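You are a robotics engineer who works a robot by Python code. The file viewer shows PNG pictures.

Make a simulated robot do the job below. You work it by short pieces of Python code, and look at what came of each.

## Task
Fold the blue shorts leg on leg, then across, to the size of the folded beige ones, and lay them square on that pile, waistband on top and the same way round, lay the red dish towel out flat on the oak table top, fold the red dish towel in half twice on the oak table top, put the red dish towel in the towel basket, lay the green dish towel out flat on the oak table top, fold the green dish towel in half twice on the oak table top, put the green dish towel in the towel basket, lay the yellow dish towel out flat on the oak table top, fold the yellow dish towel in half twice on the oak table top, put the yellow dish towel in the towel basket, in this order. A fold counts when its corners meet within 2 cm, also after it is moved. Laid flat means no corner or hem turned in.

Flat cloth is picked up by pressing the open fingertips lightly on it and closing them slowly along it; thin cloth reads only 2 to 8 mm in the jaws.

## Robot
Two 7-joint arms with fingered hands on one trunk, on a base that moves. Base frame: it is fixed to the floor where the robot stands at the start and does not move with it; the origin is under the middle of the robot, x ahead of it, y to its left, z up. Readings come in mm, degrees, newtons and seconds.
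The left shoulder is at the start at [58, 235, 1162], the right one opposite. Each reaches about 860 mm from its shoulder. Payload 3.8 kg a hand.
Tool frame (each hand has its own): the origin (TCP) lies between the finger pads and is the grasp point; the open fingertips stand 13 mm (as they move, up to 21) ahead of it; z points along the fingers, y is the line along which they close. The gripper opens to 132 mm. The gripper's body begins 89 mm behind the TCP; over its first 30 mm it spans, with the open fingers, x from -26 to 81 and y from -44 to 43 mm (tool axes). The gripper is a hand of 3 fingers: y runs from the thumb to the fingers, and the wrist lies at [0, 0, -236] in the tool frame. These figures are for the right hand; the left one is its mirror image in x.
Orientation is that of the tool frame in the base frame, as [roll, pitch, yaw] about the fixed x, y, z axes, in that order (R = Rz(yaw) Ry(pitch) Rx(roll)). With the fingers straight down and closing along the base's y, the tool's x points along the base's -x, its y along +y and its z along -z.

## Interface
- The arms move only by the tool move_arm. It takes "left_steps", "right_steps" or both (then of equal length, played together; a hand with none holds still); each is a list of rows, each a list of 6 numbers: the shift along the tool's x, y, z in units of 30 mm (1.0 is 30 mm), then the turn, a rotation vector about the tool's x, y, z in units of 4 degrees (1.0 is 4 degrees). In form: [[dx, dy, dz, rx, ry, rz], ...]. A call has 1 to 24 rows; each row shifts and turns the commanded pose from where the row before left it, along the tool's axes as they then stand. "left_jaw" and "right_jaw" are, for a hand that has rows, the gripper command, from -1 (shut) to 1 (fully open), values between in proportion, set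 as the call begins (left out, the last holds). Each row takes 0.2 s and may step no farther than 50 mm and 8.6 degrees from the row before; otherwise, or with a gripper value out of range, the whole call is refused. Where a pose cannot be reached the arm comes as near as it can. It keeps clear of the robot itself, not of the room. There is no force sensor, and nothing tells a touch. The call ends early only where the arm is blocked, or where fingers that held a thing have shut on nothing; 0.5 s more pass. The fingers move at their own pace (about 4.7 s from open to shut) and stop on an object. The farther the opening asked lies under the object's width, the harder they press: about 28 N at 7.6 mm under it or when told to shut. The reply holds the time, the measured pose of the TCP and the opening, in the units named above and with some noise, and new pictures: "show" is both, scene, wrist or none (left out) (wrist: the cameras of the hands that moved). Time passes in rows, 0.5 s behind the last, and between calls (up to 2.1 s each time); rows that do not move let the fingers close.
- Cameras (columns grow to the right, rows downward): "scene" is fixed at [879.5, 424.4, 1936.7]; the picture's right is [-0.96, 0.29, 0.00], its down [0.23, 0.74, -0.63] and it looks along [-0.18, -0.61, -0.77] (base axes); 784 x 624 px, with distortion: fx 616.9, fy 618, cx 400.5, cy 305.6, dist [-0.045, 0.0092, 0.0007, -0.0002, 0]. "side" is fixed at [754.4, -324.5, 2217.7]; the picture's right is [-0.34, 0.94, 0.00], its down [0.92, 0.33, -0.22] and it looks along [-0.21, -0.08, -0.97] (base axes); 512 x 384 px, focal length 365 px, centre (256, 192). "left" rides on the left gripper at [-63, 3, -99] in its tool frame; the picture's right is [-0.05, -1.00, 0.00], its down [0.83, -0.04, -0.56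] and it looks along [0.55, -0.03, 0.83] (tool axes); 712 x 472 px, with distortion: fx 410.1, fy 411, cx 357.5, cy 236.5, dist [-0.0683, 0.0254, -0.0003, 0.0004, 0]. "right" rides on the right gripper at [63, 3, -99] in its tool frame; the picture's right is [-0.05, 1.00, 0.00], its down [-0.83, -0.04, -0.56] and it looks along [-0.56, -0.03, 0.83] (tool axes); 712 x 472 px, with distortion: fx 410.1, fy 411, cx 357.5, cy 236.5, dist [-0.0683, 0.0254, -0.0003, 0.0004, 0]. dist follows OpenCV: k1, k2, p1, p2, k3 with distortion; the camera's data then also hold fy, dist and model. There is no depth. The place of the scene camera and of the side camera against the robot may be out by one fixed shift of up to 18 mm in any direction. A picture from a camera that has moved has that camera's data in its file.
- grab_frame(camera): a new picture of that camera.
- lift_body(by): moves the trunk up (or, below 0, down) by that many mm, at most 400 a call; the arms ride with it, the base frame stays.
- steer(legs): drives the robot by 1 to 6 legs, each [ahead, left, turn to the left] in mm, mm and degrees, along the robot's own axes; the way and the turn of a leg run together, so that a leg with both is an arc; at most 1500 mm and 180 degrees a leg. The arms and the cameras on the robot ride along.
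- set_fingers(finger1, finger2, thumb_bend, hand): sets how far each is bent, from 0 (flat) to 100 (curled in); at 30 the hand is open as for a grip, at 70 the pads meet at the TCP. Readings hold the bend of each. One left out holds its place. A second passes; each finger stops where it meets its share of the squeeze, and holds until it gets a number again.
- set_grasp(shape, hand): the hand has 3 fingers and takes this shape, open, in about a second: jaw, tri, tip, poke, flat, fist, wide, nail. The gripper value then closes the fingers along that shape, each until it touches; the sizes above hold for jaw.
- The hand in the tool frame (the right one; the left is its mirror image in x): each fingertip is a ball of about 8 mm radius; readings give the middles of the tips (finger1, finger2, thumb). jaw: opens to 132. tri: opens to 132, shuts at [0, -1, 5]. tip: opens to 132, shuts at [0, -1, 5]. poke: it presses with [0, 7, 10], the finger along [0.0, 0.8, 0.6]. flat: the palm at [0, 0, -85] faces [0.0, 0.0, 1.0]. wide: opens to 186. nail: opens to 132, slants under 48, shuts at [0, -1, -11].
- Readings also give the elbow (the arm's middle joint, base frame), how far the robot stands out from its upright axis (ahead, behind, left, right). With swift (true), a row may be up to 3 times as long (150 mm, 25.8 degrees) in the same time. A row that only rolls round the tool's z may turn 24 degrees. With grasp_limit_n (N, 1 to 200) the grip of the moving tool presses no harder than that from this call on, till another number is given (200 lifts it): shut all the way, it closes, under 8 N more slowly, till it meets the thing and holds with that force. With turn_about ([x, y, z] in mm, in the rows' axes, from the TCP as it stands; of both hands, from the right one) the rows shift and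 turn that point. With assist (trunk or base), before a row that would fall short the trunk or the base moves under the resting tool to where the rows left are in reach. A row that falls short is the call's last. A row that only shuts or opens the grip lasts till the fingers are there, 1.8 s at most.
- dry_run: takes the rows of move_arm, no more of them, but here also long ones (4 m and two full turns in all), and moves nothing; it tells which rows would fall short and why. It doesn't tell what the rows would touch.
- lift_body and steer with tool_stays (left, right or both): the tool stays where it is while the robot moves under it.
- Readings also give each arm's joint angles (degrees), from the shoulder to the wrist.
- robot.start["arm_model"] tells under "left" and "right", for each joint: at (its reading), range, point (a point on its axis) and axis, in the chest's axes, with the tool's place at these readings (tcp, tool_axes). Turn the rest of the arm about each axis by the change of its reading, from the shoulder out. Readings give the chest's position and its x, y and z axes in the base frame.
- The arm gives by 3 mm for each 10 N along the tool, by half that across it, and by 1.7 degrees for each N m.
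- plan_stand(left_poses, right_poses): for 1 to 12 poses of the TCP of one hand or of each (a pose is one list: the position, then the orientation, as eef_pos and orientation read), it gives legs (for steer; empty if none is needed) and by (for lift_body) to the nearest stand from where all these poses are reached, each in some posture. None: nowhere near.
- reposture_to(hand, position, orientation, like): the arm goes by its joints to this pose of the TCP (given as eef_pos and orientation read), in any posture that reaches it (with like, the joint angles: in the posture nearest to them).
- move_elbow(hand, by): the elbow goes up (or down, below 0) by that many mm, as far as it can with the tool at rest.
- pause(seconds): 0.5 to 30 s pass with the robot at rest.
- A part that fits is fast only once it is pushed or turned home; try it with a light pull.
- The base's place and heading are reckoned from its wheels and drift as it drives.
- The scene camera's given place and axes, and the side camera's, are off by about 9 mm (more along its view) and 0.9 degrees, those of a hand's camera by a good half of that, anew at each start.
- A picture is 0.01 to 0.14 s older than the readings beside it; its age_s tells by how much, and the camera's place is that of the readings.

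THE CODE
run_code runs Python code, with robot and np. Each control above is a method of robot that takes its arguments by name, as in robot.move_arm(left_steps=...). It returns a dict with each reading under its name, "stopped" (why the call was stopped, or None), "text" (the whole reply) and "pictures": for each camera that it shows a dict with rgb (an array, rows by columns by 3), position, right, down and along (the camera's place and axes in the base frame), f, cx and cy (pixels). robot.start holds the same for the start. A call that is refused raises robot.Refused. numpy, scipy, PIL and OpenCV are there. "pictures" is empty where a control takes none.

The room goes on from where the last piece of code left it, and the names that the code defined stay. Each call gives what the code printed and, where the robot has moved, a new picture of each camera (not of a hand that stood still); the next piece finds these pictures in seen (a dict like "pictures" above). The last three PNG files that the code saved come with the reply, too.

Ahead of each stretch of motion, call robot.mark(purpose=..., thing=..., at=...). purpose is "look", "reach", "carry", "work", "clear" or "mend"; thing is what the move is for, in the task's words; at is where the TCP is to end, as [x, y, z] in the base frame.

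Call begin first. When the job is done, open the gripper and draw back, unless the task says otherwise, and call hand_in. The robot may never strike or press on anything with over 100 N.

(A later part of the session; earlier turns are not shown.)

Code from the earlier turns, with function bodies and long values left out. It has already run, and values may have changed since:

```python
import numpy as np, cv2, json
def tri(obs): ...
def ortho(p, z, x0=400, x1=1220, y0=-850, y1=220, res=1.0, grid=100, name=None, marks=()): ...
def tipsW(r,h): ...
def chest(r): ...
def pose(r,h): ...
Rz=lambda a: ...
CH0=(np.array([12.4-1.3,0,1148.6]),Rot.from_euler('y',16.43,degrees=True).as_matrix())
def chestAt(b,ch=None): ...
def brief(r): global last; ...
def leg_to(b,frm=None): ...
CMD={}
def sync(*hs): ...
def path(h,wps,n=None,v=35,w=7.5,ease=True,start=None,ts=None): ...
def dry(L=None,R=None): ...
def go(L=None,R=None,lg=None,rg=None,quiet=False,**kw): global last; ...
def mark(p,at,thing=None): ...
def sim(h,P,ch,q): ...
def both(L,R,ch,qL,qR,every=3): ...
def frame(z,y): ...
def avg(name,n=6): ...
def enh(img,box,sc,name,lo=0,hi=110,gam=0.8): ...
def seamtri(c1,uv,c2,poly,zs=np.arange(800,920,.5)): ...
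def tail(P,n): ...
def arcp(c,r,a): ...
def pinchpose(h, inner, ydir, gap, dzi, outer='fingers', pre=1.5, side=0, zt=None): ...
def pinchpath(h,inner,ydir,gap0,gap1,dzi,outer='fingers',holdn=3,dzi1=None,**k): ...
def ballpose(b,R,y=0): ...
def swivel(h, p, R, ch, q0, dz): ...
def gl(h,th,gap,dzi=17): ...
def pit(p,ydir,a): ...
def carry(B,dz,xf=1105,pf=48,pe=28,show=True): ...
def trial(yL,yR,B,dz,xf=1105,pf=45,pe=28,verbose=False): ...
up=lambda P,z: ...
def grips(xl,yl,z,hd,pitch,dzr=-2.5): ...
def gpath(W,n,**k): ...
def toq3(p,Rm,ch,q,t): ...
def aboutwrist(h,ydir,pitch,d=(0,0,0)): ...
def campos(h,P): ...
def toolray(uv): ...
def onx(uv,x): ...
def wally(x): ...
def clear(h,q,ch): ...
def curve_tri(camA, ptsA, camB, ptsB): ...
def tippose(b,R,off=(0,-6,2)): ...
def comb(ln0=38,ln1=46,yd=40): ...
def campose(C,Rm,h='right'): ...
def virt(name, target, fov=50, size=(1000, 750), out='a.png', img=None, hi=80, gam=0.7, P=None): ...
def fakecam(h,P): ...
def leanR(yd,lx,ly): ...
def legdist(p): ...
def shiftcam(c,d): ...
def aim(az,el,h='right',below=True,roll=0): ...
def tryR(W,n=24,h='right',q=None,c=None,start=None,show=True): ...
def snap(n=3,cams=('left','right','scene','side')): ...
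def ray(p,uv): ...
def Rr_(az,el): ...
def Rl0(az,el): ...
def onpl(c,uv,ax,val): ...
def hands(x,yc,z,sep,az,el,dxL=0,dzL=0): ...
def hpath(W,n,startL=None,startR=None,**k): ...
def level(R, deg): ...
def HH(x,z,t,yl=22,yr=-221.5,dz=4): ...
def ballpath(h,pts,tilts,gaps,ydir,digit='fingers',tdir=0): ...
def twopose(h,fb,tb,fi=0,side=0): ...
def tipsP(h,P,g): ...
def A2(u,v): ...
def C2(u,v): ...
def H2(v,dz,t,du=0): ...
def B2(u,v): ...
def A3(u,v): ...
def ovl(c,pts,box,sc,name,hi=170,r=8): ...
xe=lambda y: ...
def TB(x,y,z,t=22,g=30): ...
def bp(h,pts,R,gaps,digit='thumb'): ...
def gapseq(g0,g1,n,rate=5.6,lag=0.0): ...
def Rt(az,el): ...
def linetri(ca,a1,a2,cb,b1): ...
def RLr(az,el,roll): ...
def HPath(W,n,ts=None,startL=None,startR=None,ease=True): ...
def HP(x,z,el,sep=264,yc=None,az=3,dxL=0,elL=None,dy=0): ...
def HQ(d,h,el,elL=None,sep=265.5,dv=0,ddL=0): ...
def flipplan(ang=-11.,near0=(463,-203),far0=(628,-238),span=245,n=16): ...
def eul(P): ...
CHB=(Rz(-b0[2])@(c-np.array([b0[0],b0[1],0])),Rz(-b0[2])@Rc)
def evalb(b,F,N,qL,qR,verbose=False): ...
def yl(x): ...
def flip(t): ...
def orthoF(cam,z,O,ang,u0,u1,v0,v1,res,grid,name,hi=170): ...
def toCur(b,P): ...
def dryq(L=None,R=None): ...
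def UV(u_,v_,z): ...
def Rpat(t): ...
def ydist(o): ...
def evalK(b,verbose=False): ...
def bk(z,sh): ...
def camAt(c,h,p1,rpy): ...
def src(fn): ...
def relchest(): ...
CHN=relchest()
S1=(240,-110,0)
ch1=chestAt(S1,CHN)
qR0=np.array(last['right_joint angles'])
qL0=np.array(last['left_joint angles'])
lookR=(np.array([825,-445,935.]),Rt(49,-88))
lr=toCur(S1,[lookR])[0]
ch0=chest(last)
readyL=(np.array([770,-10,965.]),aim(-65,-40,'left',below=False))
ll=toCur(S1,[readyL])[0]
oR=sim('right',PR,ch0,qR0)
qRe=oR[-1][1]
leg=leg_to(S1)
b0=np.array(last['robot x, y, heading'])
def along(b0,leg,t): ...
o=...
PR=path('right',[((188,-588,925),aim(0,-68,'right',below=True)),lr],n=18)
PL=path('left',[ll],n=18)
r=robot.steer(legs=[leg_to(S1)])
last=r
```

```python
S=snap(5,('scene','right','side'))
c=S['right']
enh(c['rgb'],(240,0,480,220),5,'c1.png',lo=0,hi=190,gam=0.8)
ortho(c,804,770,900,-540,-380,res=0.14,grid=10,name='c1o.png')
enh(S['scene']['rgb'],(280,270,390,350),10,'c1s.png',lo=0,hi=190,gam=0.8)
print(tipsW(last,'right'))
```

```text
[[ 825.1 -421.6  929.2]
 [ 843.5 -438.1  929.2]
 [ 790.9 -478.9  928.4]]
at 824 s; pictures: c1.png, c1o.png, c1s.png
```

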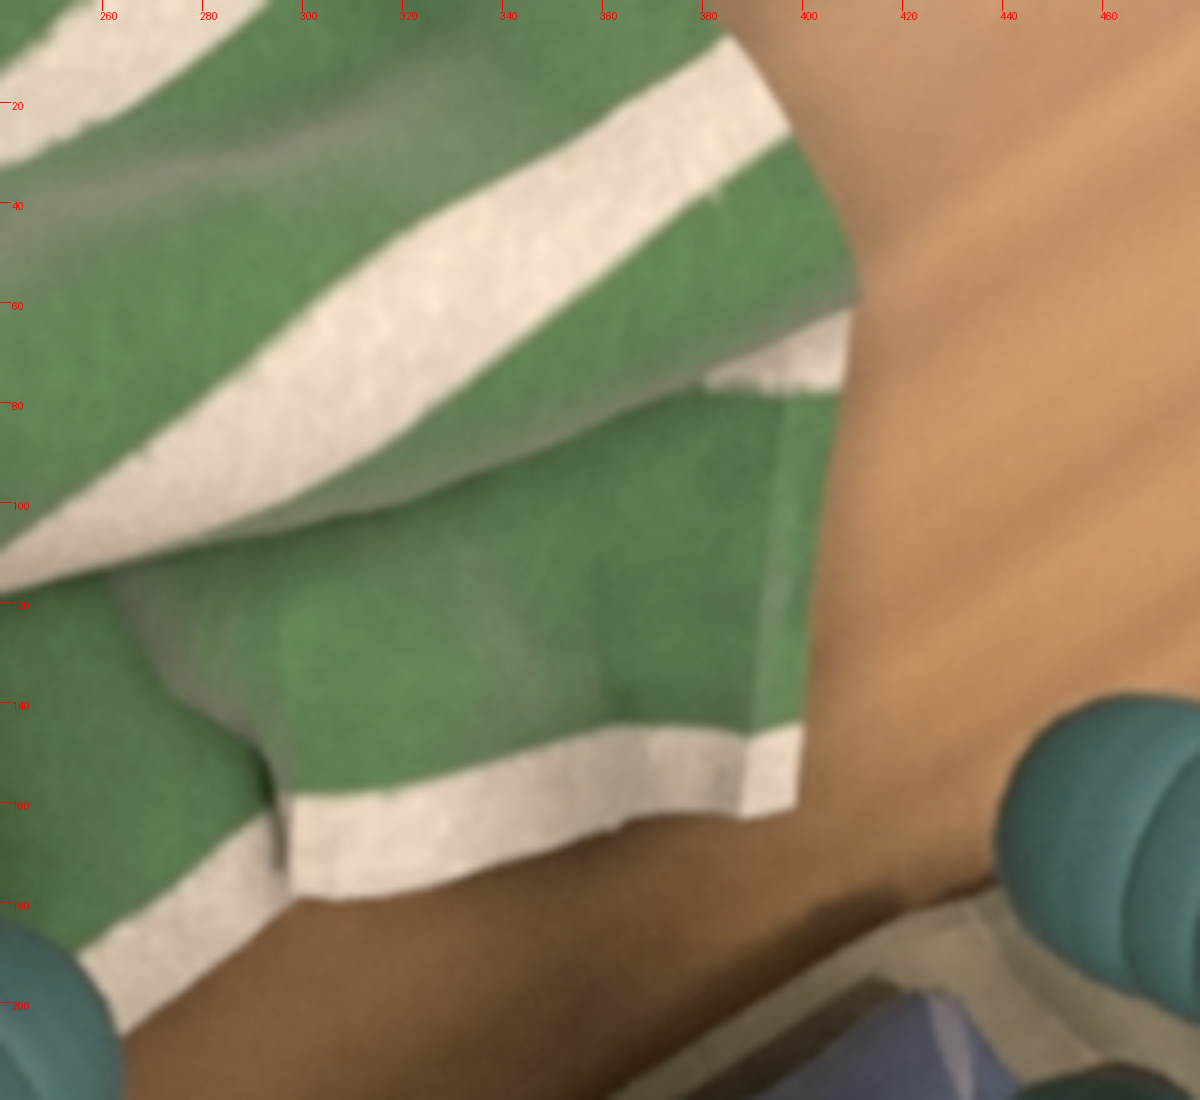

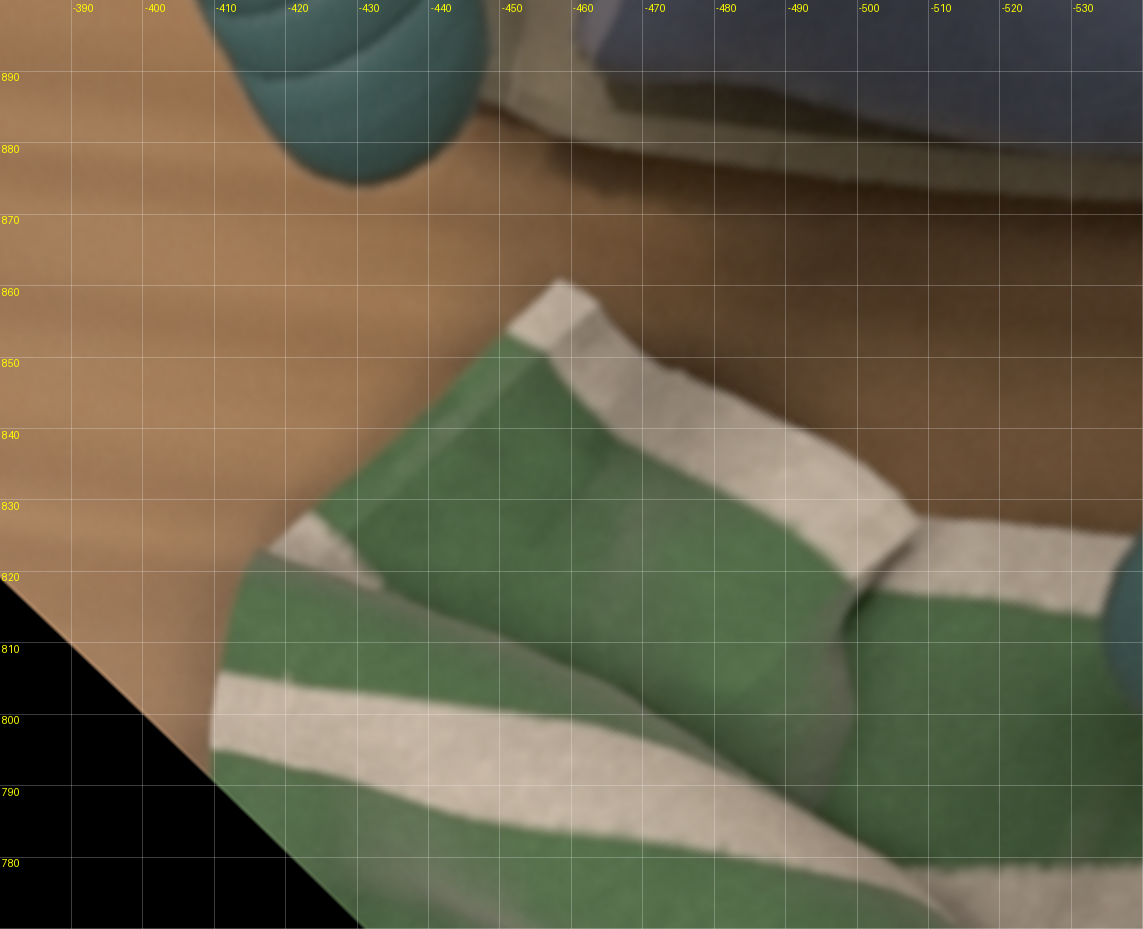

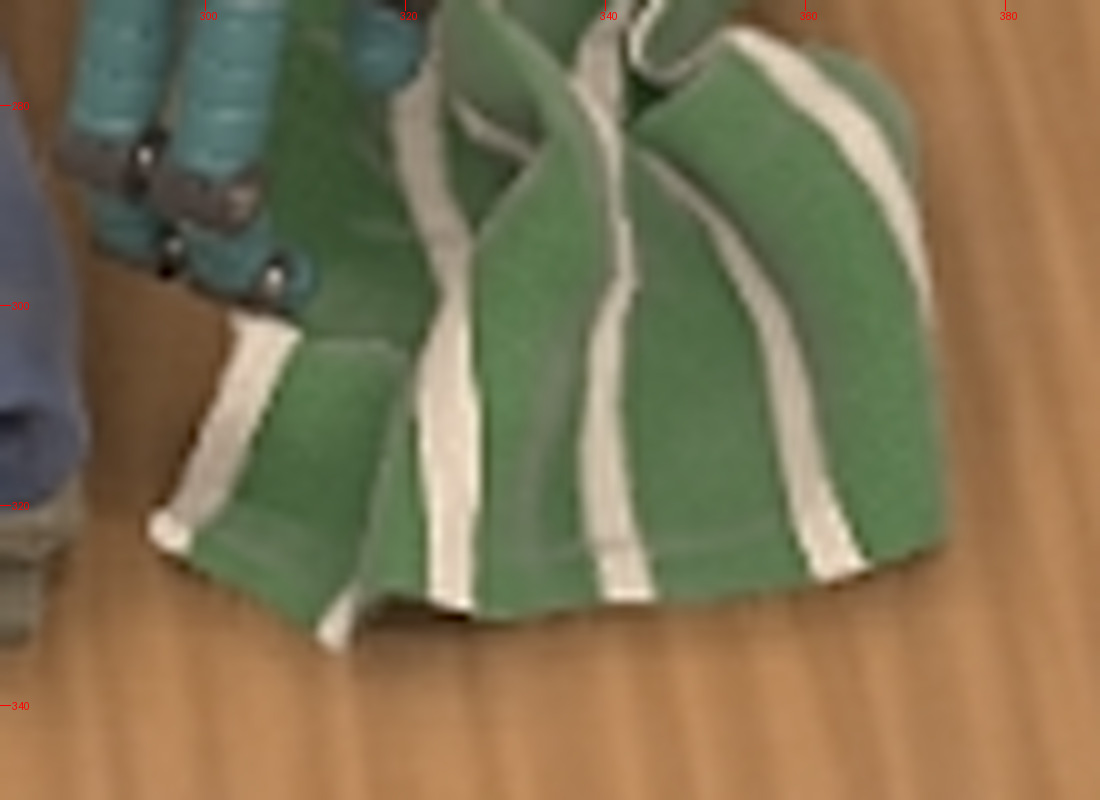

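```python
enh(c['rgb'],(340,140,520,280),6,'p1.png',lo=0,hi=150,gam=0.7)
enh(S['scene']['rgb'],(250,290,320,350),14,'p2.png',lo=0,hi=150,gam=0.7)
enh(S['side']['rgb'],(180,265,240,315),16,'p3.png',lo=0,hi=150,gam=0.7)
print(c['position'])
```

```text
[ 771.2 -412.  1029. ]
at 824 s; pictures: p1.png, p2.png, p3.png
```

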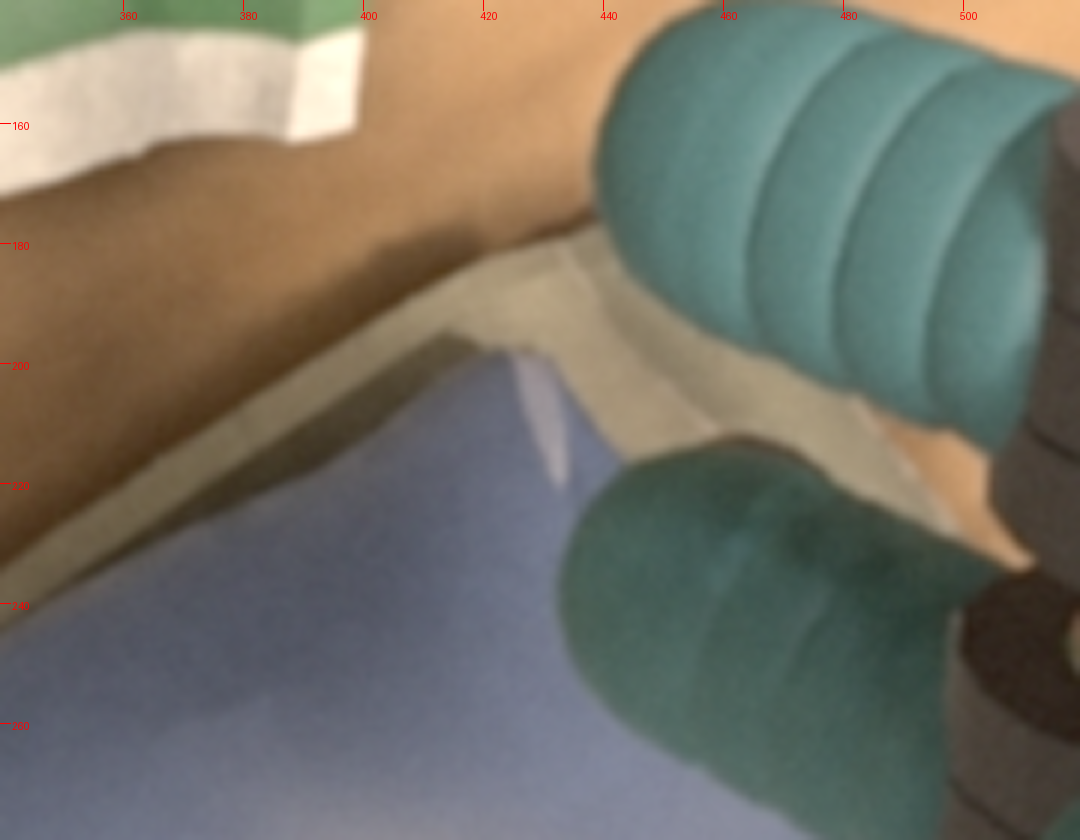

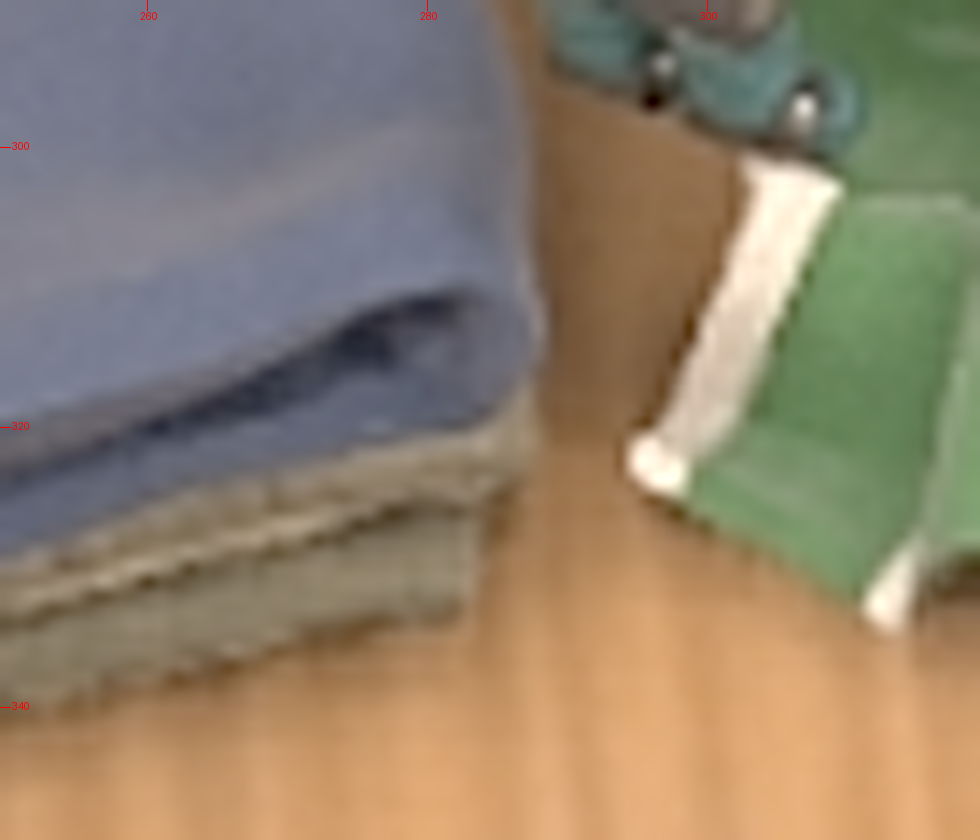

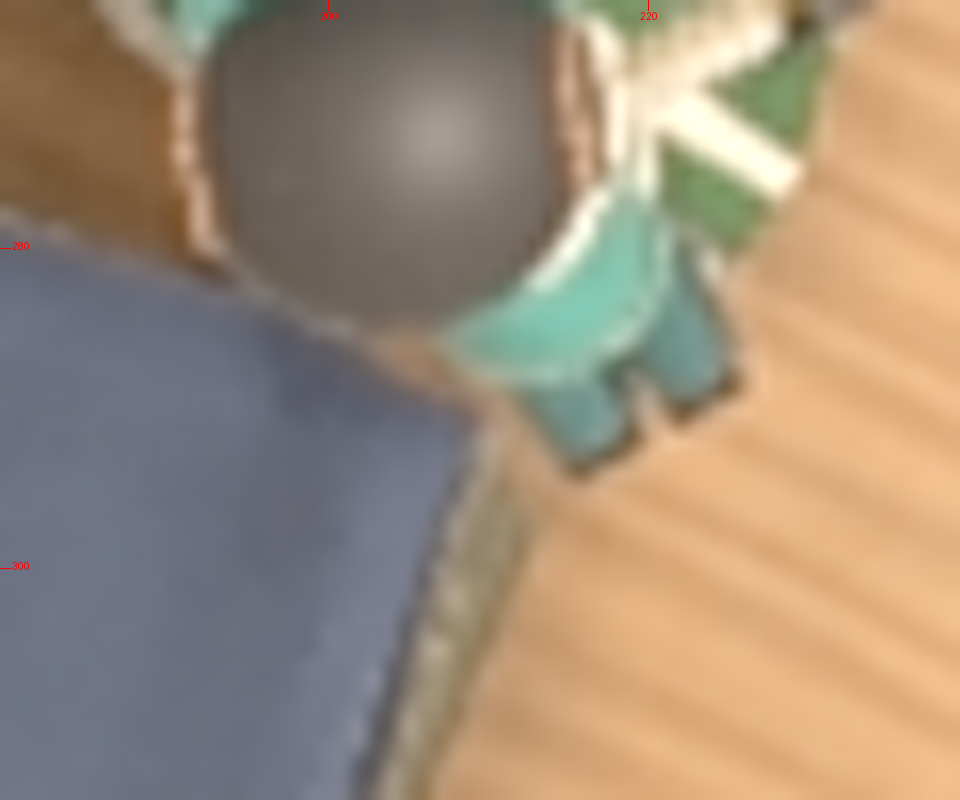

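```python
sc_=S['scene']
for nm,a,b in [('blue',(422,197),(288,314)),('beige',(420,182),(287.5,322)),('C1',(399,161),(294,322.5)),('ridge',(298,179),(302.5,300.5)),('st2',(407,77),(312,334))]:
    print(nm,tri([(c,a),(sc_,b)]))
```

```text
blue (array([ 870.6, -455.9,  843.6]), [2.12157829539034, 2.121578295390276])
beige (array([ 875.8, -456.2,  816.7]), [1.4729775593908763, 1.4729775593908374])
C1 (array([ 861.6, -458.4,  807. ]), [1.6471121323901612, 1.6471121323899658])
ridge (array([ 828.8, -508.1,  814.2]), [4.85925073085892, 4.859250730858755])
st2 (array([ 829.5, -423.8,  797.4]), [0.21805092677722432, 0.21805092677699014])
at 824 s; pictures: none, as the robot has not moved
```

```python
Rg=Rt(45,-89)
mark('reach',(836,-455,809))
P=path('right',[((825,-447,865),Rg),((836,-455,819),Rg)],n=7)
r=go(None,P,rg=28)
S=snap(3,('right',)); c=S['right']
enh(c['rgb'],(200,60,560,330),3.3,'c2.png',lo=0,hi=170,gam=0.8)
print(tipsW(last,'right'))
```

```text
t 825.4 stopped None base [232.8, -108.7, -0.8] chest [248.5, -112.1, 1145.9] trunk [-441.0, 40.0]
  left [763.4, -18.5, 965.1] [179.8, 50.2, 114.3] gap 59.7 q [  73.   72.  -54.  112.  -84.   40. -105.] el [ 497.  376. 1120.]
  right [836.0, -455.1, 818.5] [179.0, 0.0, 135.1] gap 26.5 q [ 84.  57. -71.  62.  89. -78. -24.] el [ 550. -537. 1110.]
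  err right [ 0.  -0.1 -0.5] [-0.   0.   0.1] gap 26.5 tipz [813.4 813.8 813.9]
[[ 842.9 -431.9  813.4]
 [ 859.9 -448.4  813.8]
 [ 819.8 -471.5  813.9]]
at 825 s; pictures: scene, right, side, c2.png
```

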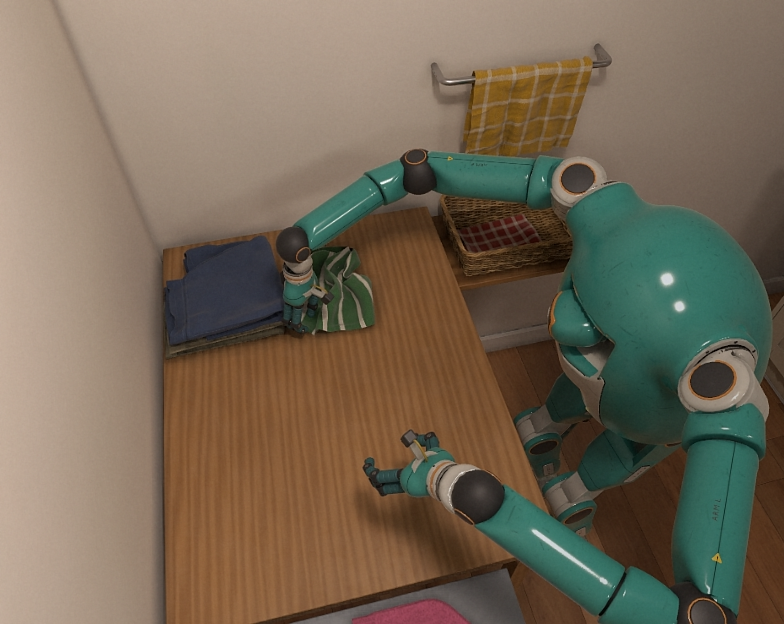

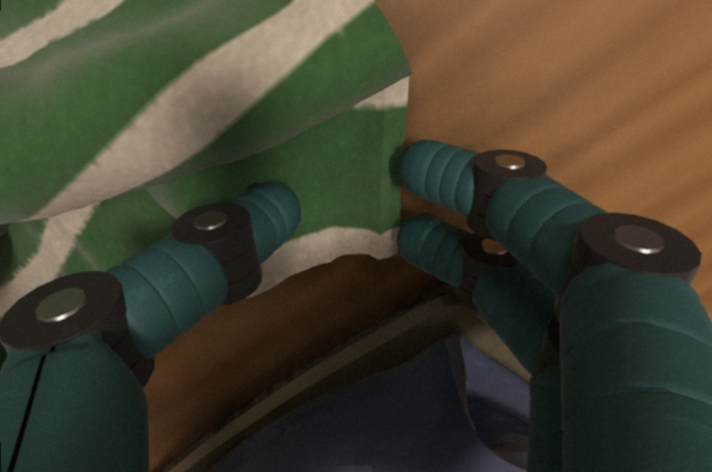

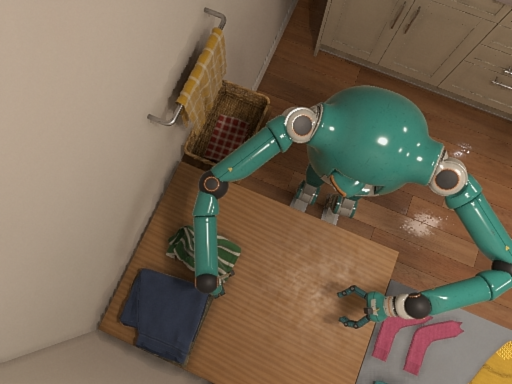

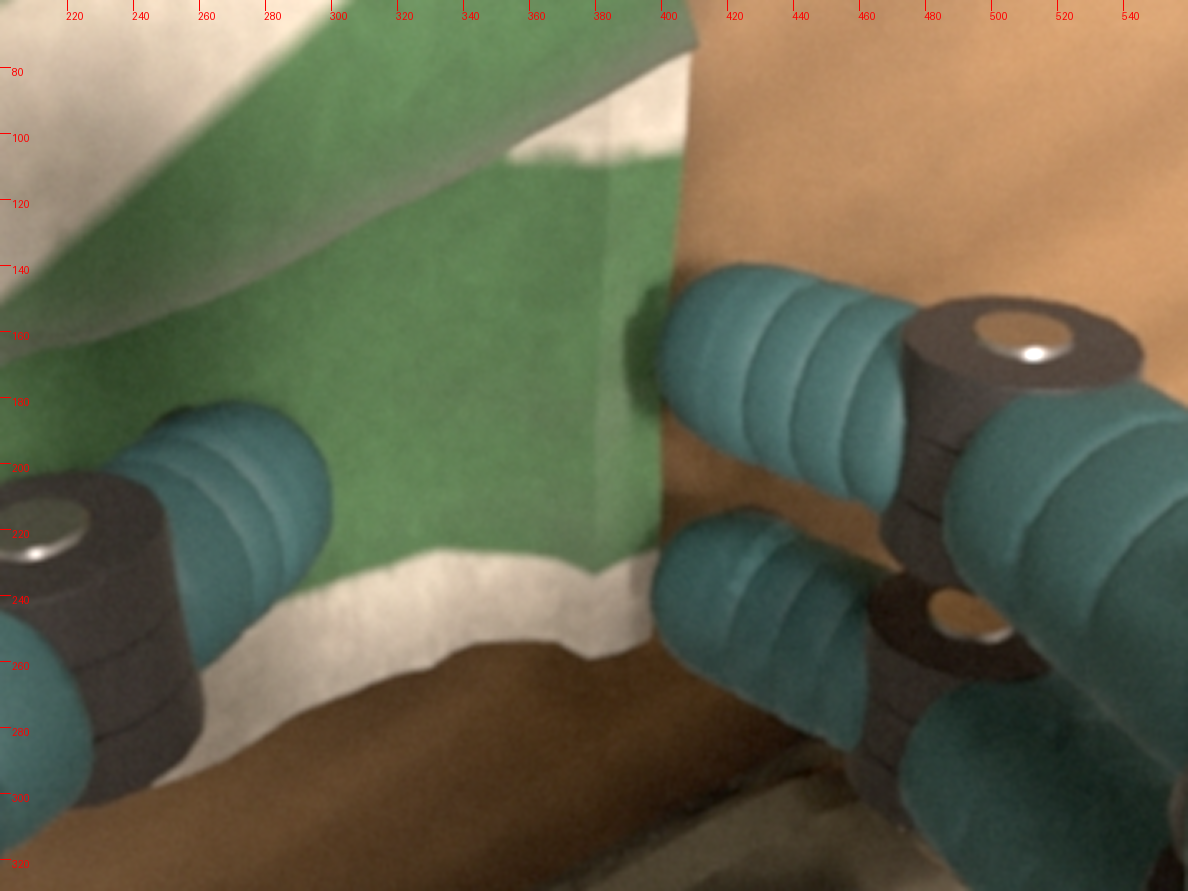

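```python
def press(h,z0,dz=2.0,zmin=803,want=1.6,e0=-0.5):
    p,R=CMD[h]; z=z0
    while True:
        P=[(np.array([p[0],p[1],z]),R)]
        r=go(P if h=='left' else None,P if h=='right' else None,quiet=True)
        e=pose(last,h)[0][2]-z
        print(round(z,1),'err',round(e,2),'tipz',tipsW(last,h)[:,2].round(1),'gap',last[h+'_finger_gap'])
        if e-e0>=want or z<=zmin: break
        z-= dz if e-e0<0.6 else max(0.8,(want-(e-e0))*1.2)
    return e
press('right',811.5,dz=2.5)
S=snap(3,('right',)); c=S['right']
enh(c['rgb'],(200,60,560,330),3.3,'c2.png',lo=0,hi=170,gam=0.8)
```

```text
err right [-0.4 -0.3  0.3] [-0.1  0.1  0.1] gap 26.5 tipz [806.6 807.  807.2]
811.5 err 0.3 tipz [806.6 807.  807.2] gap 26.5
  err right [-0.5 -0.3  1.1] [-0.1  0.1  0.1] gap 26.5 tipz [806.4 806.8 807. ]
810.5 err 1.06 tipz [806.4 806.8 807. ] gap 26.5
  err right [-0.5 -0.2  1.7] [-0.1  0.1  0.1] gap 26.9 tipz [806.2 806.6 806.8]
809.7 err 1.66 tipz [806.2 806.6 806.8] gap 26.9
at 827 s; pictures: scene, right, side, c2.png
```

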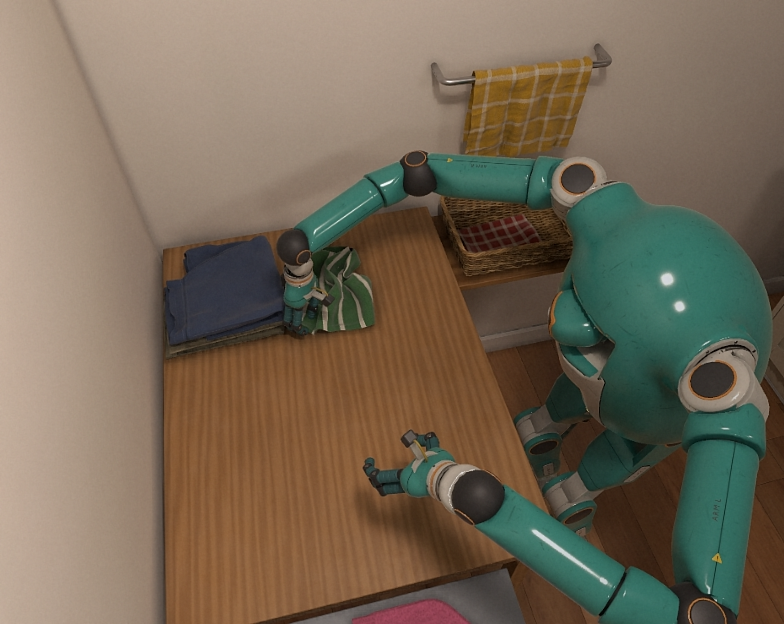

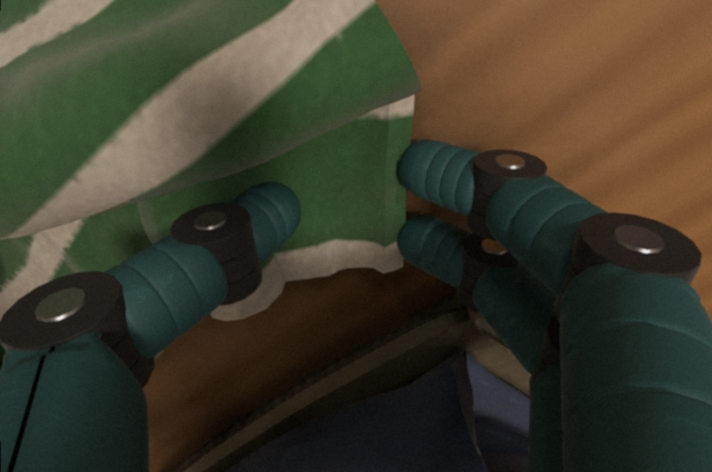

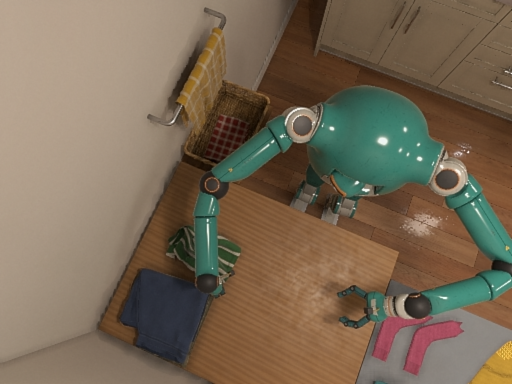

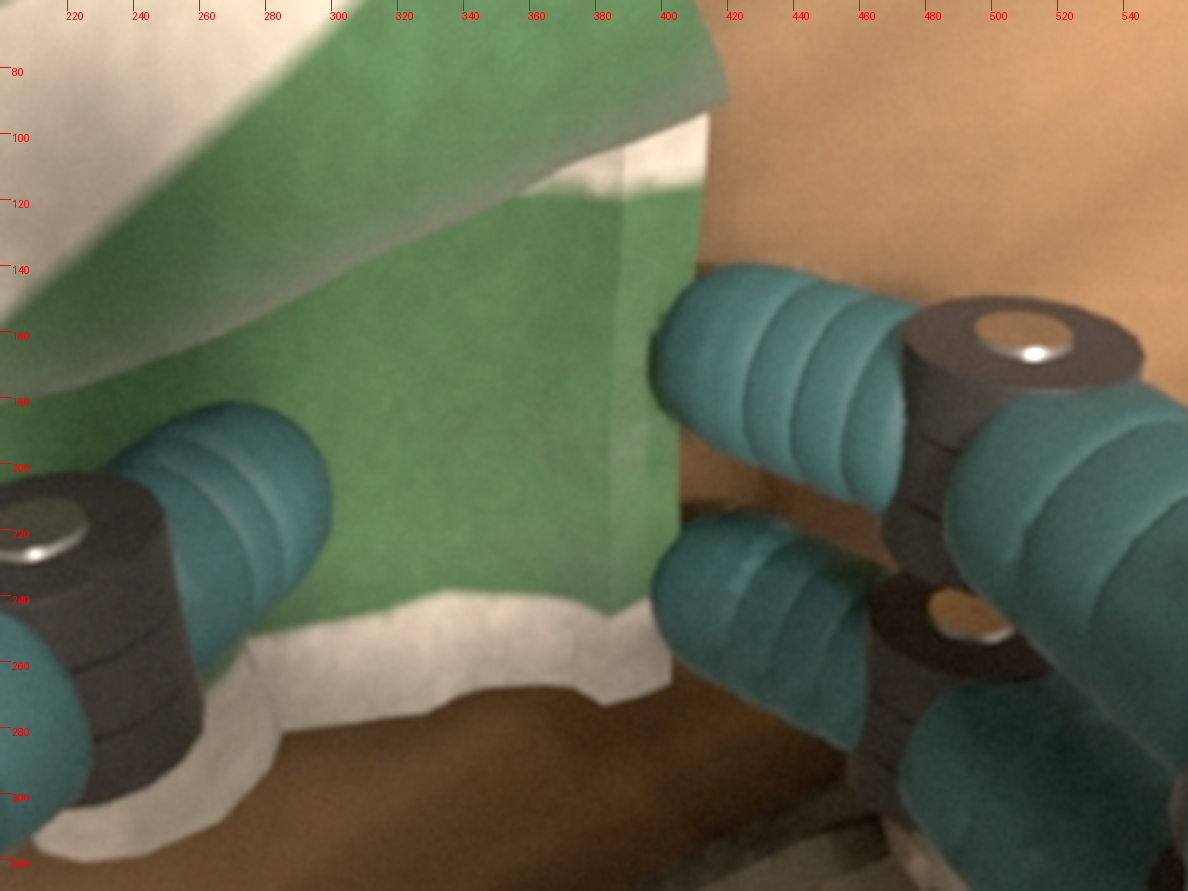

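```python
p,R=CMD['right']
fb=p+R@np.array([0,26.9/2+8.3,4.6])
gs=gapseq(26.9,-6,8,lag=0.3); print(gs)
P=bp('right',[fb]*8,R,gs,digit='fingers')
r=go(None,P,rg=0)
print(last['right_fingertips'],last['right_bend'])
S=snap(3,('right',)); c=S['right']
enh(c['rgb'],(200,60,560,330),3.3,'c2.png',lo=0,hi=170,gam=0.8)
```

```text
[23.  17.4 11.8  6.2  0.6 -5.  -6.  -6. ]
t 828.9 stopped None base [232.8, -108.7, -0.8] chest [248.1, -112.1, 1146.3] trunk [-441.0, 40.0]
  left [763.1, -18.3, 964.9] [179.8, 50.2, 114.4] gap 59.7 q [  73.   72.  -54.  112.  -84.   40. -105.] el [ 497.  376. 1120.]
  right [847.4, -443.3, 811.5] [179.1, 0.0, 135.1] gap 0.0 q [ 86.  54. -73.  57.  90. -78. -25.] el [ 561. -520. 1108.]
  err right [-0.2  0.1  1.5] [-0.1  0.1  0.1] gap 0.0 tipz [806.7 805.6 807.8]
[[11.7, 2.0, 4.8], [-12.2, 2.5, 5.9], [-0.4, -8.0, 3.6]] [72.0, 72.0, 70.0]
at 829 s; pictures: scene, right, side, c2.png
```

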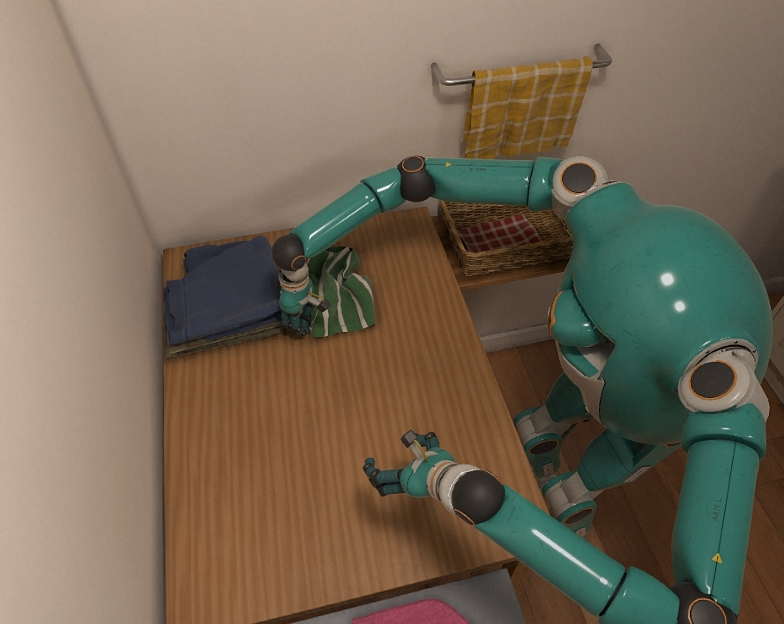

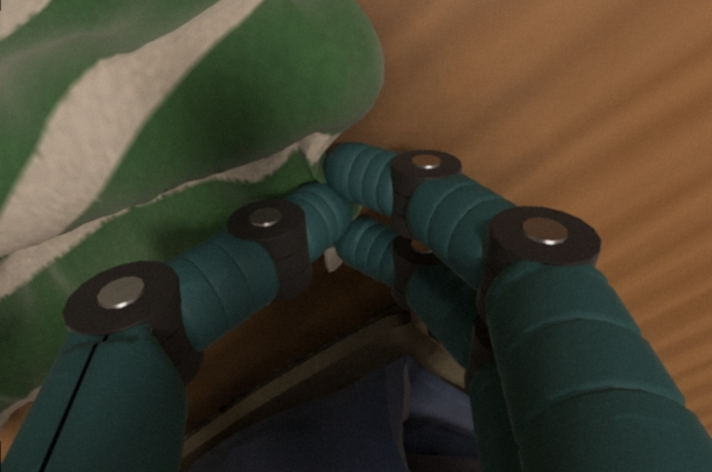

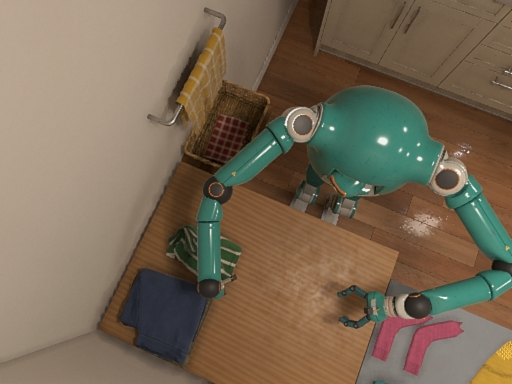

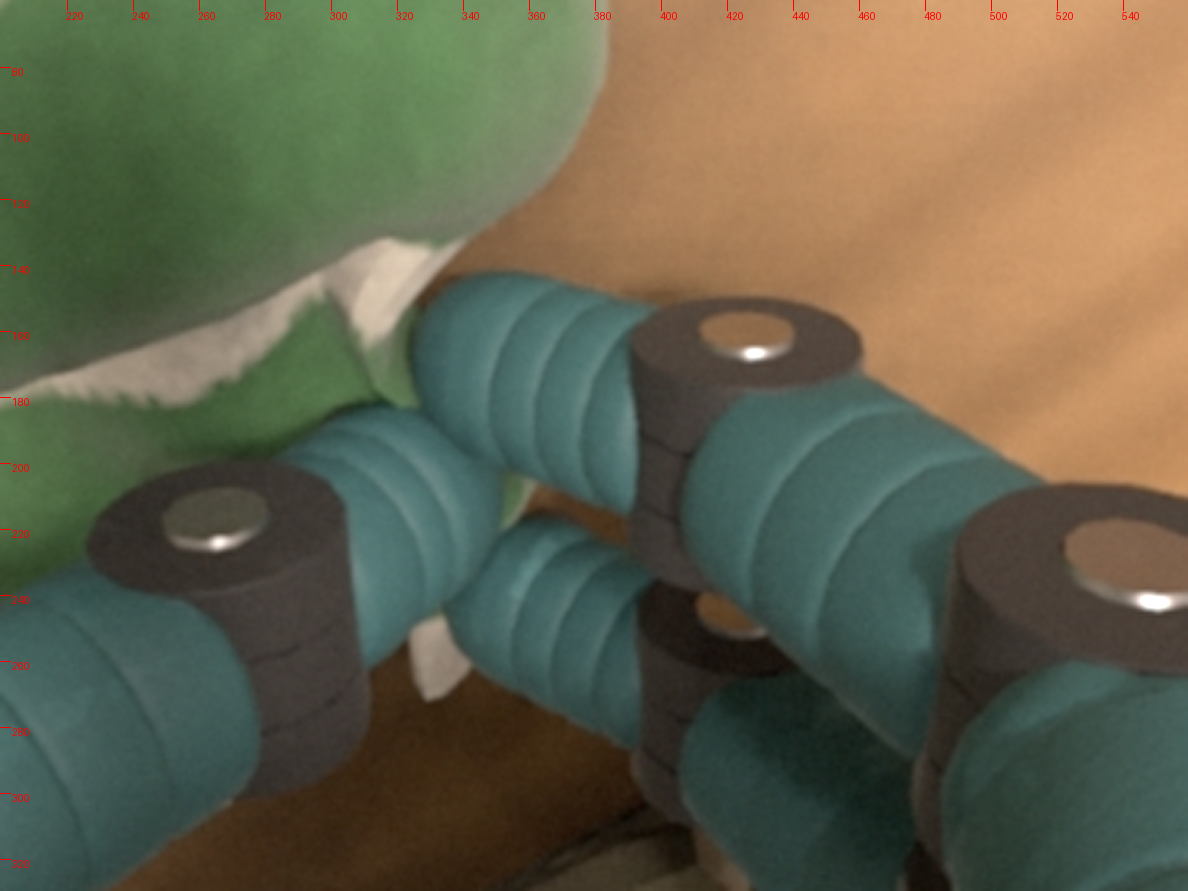

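```python
mark('carry',(800,-330,1180))
p,R=CMD['right']
P=path('right',[(p+np.array([-3,2,10]),R),(p+np.array([-12,8,35]),R)],n=4)
r=go(None,P)
print(last['right_fingertips'],last['right_bend'])
S=snap(3,('right','scene')); c=S['right']
enh(c['rgb'],(200,60,560,330),3.3,'c2.png',lo=0,hi=170,gam=0.8)
enh(S['scene']['rgb'],(270,270,380,350),10,'c1s.png',lo=0,hi=190,gam=0.8)
```

```text
t 830.2 stopped None base [232.8, -108.7, -0.8] chest [248.4, -112.2, 1146.3] trunk [-441.0, 40.0]
  left [763.4, -18.4, 965.0] [179.8, 50.2, 114.3] gap 59.7 q [  73.   72.  -54.  112.  -84.   40. -105.] el [ 497.  376. 1120.]
  right [836.1, -435.8, 844.8] [179.0, 0.0, 135.1] gap 0.0 q [ 87.  58. -72.  65.  90. -81. -20.] el [ 553. -535. 1125.]
  err right [ 0.5 -0.4 -0.2] [-0.   0.   0.1] gap 0.0 tipz [839.8 838.9 841.1]
[[11.6, 0.7, 5.0], [-12.2, 2.5, 5.9], [-0.4, -8.0, 3.6]] [73.0, 72.0, 70.0]
at 830 s; pictures: scene, right, side, c2.png, c1s.png
```

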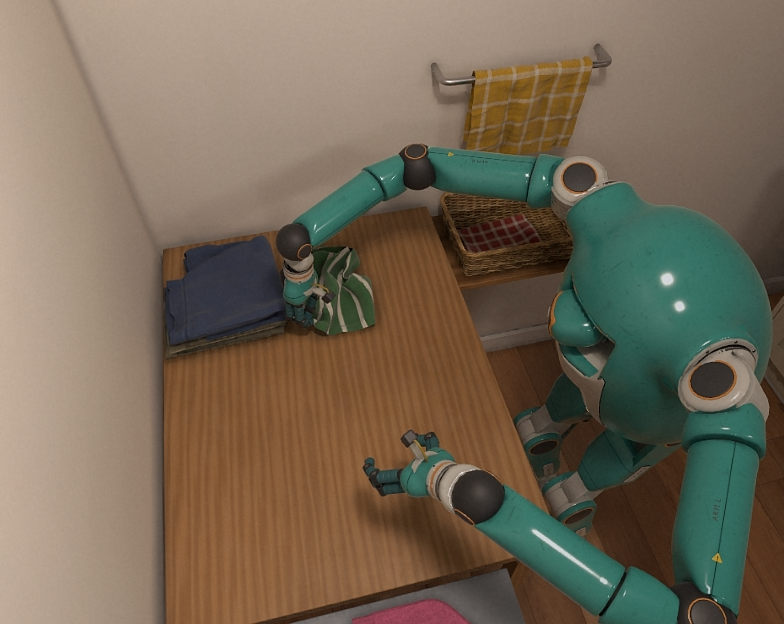

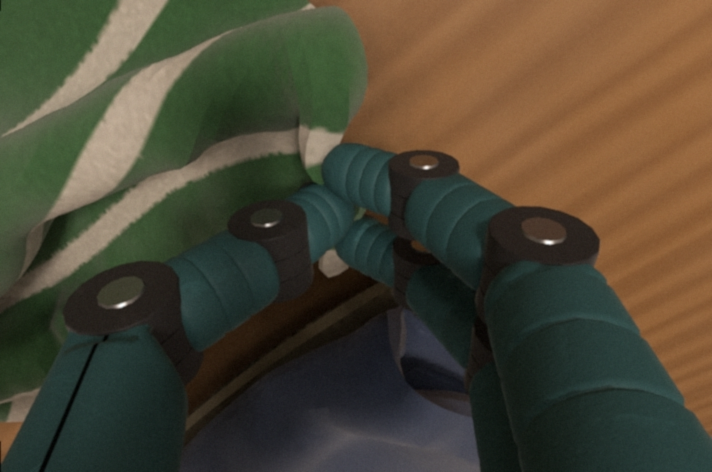

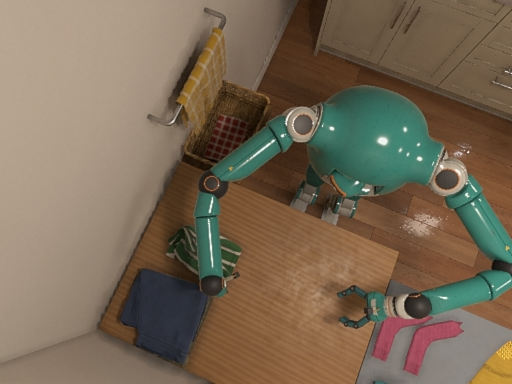

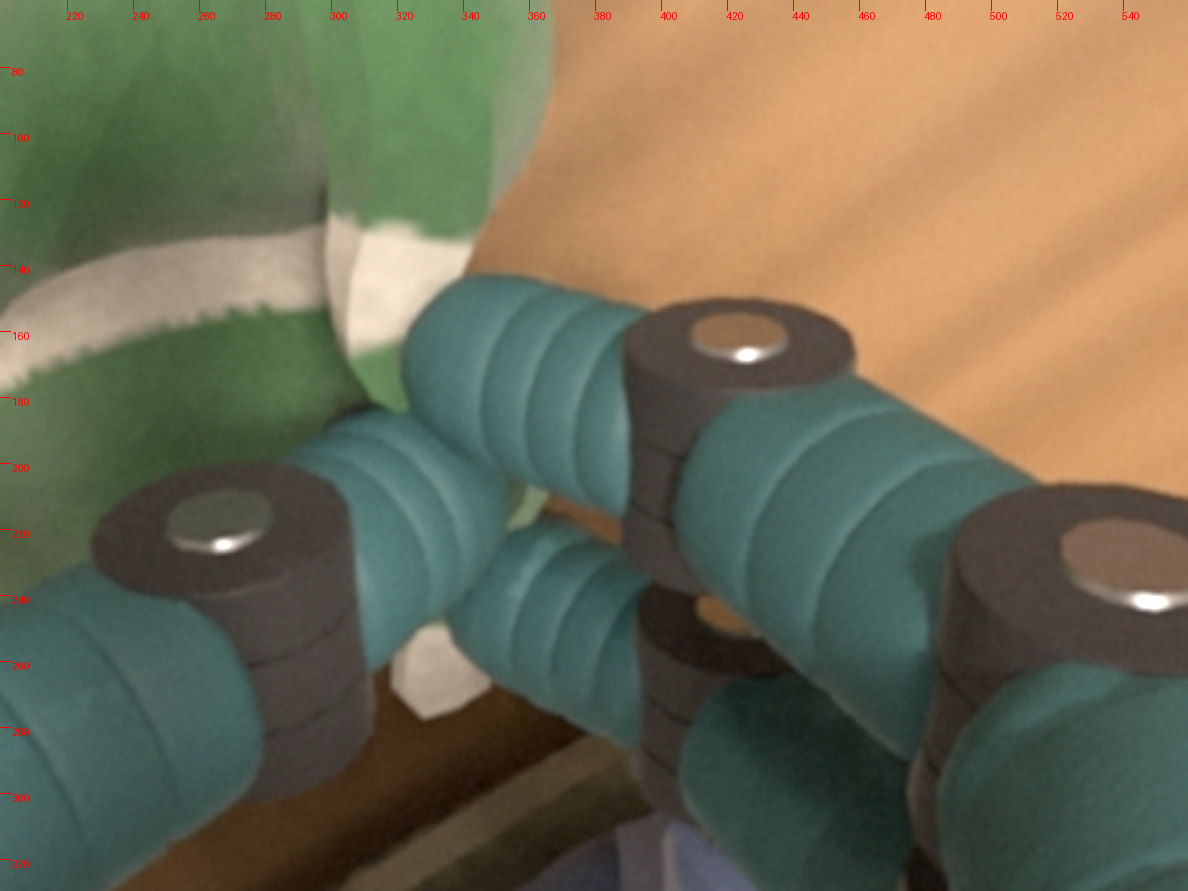

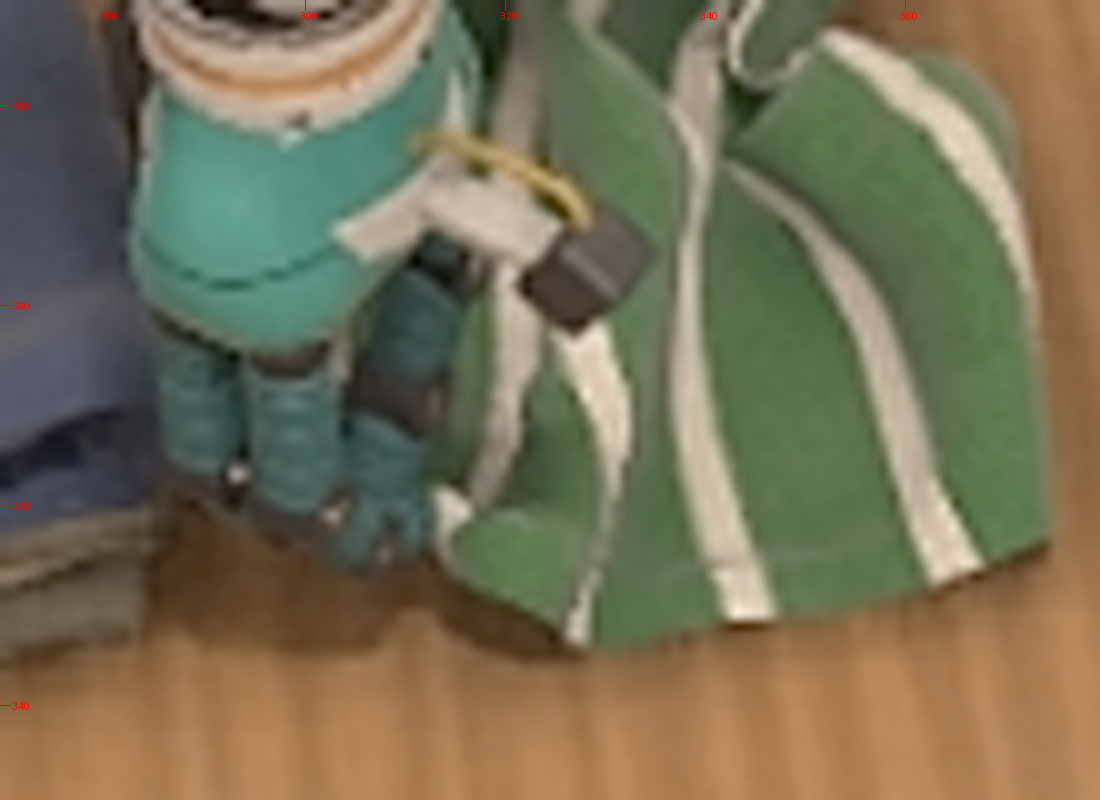

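```python
ch=chest(last); qL=np.array(last['left_joint angles']); qR=np.array(last['right_joint angles'])
PR=path('right',[((822,-420,930),Rt(43,-84)),((825,-365,1100),Rt(38,-66)),((845,-295,1225),Rt(32,-50))],n=20)
PL=path('left',[((772,-62,985),aim(-72,-10,'left',below=False))],n=20)
both(PL,PR,ch,qL,qR,4)
print([clear('right',o_[1],ch) for o_ in sim('right',PR,ch,qR)[::4]])
dry(PL,PR)
```

```text
0 L 0 [764. -20. 965.] [  72.   72.  -54.  112.  -83.   40. -106.] R 0 [ 833. -434.  856.] [ 87.  59. -71.  67.  90. -81. -19.] elR [ 550. -540. 1131.] d 443
4 L 0 [766. -29. 969.] [  68.   71.  -51.  111.  -79.   35. -113.] R 0 [ 822. -418.  940.] [ 92.  67. -67.  78.  94. -84. -12.] elR [ 531. -565. 1168.] d 458
8 L 0 [767. -38. 974.] [  63.   69.  -47.  110.  -73.   31. -122.] R 0 [ 823. -394. 1023.] [ 96.  71. -62.  84.  97. -84.  -6.] elR [ 516. -577. 1198.] d 484
12 L 0 [769. -47. 978.] [  58.   65.  -43.  108.  -67.   30. -132.] R 0 [ 825. -363. 1104.] [101.  73. -58.  87.  99. -84.   1.] elR [ 510. -577. 1222.] d 508
16 L 0 [771. -56. 982.] [  53.   60.  -37.  106.  -62.   31. -142.] R 0 [ 835. -324. 1180.] [107.  72. -55.  88.  97. -81.   9.] elR [ 515. -565. 1244.] d 523
19 L 0 [772. -62. 985.] [  50.   57.  -34.  104.  -59.   32. -147.] R 0 [ 845. -295. 1225.] [111.  69. -54.  87.  95. -80.  15.] elR [ 523. -550. 1258.] d 517
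[(158, 193, 316), (118, 167, 316), (98, 155, 317), (98, 155, 327), (115, 167, 351)]
every row is in reach
at 830 s; pictures: scene, side
```

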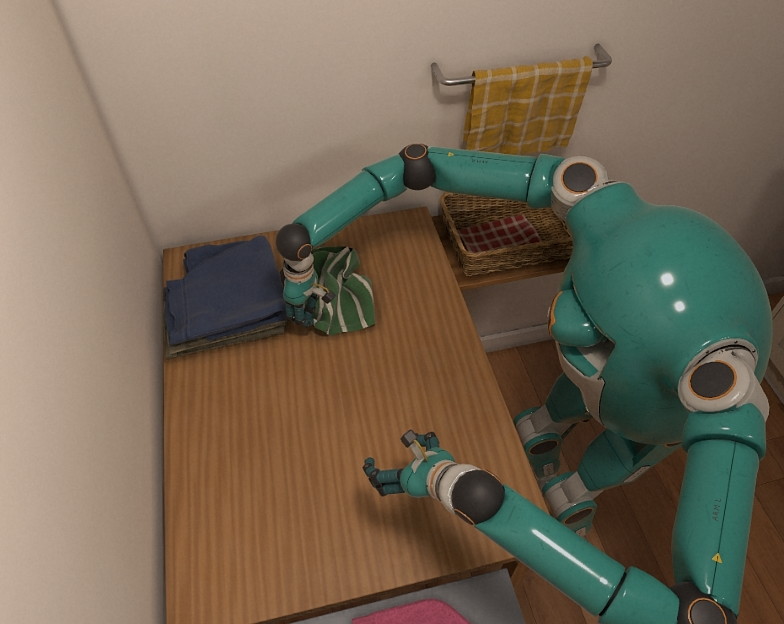

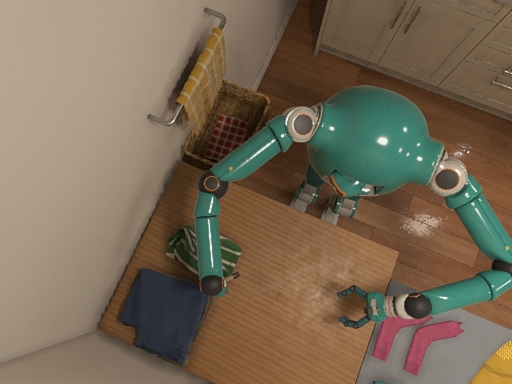

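```python
mark('carry',(845,-295,1225))
r=go(PL,PR)
print(last['right_fingertips'])
S=snap(3,('left','scene'))
enh(S['scene']['rgb'],(200,180,420,440),4.5,'c1s.png',lo=0,hi=190,gam=0.8)
```

```text
t 834.6 stopped None base [232.8, -108.7, -0.8] chest [248.3, -112.1, 1146.3] trunk [-441.0, 40.0]
  left [771.6, -61.8, 985.6] [-179.5, 79.9, 108.7] gap 59.7 q [  50.   57.  -34.  104.  -59.   32. -146.] el [ 473.  353. 1000.]
  right [844.7, -295.2, 1225.6] [140.2, 0.1, 121.9] gap 0.0 q [112.  69. -55.  86.  95. -80.  15.] el [ 523. -549. 1260.]
  err left [-0.4  0.2  0.6] [0.1 0.1 0.2] gap 59.7 tipz [996.2 972.6 984.8]
  err right [-0.3 -0.2  0.6] [-0.2  0.1 -0.1] gap 0.0 tipz [1222.  1223.1 1218.3]
[[12.7, -0.9, 3.9], [-12.2, 1.8, 4.8], [0.5, -6.6, 4.0]]
at 836 s; pictures: scene, right, left, side, c1s.png
```

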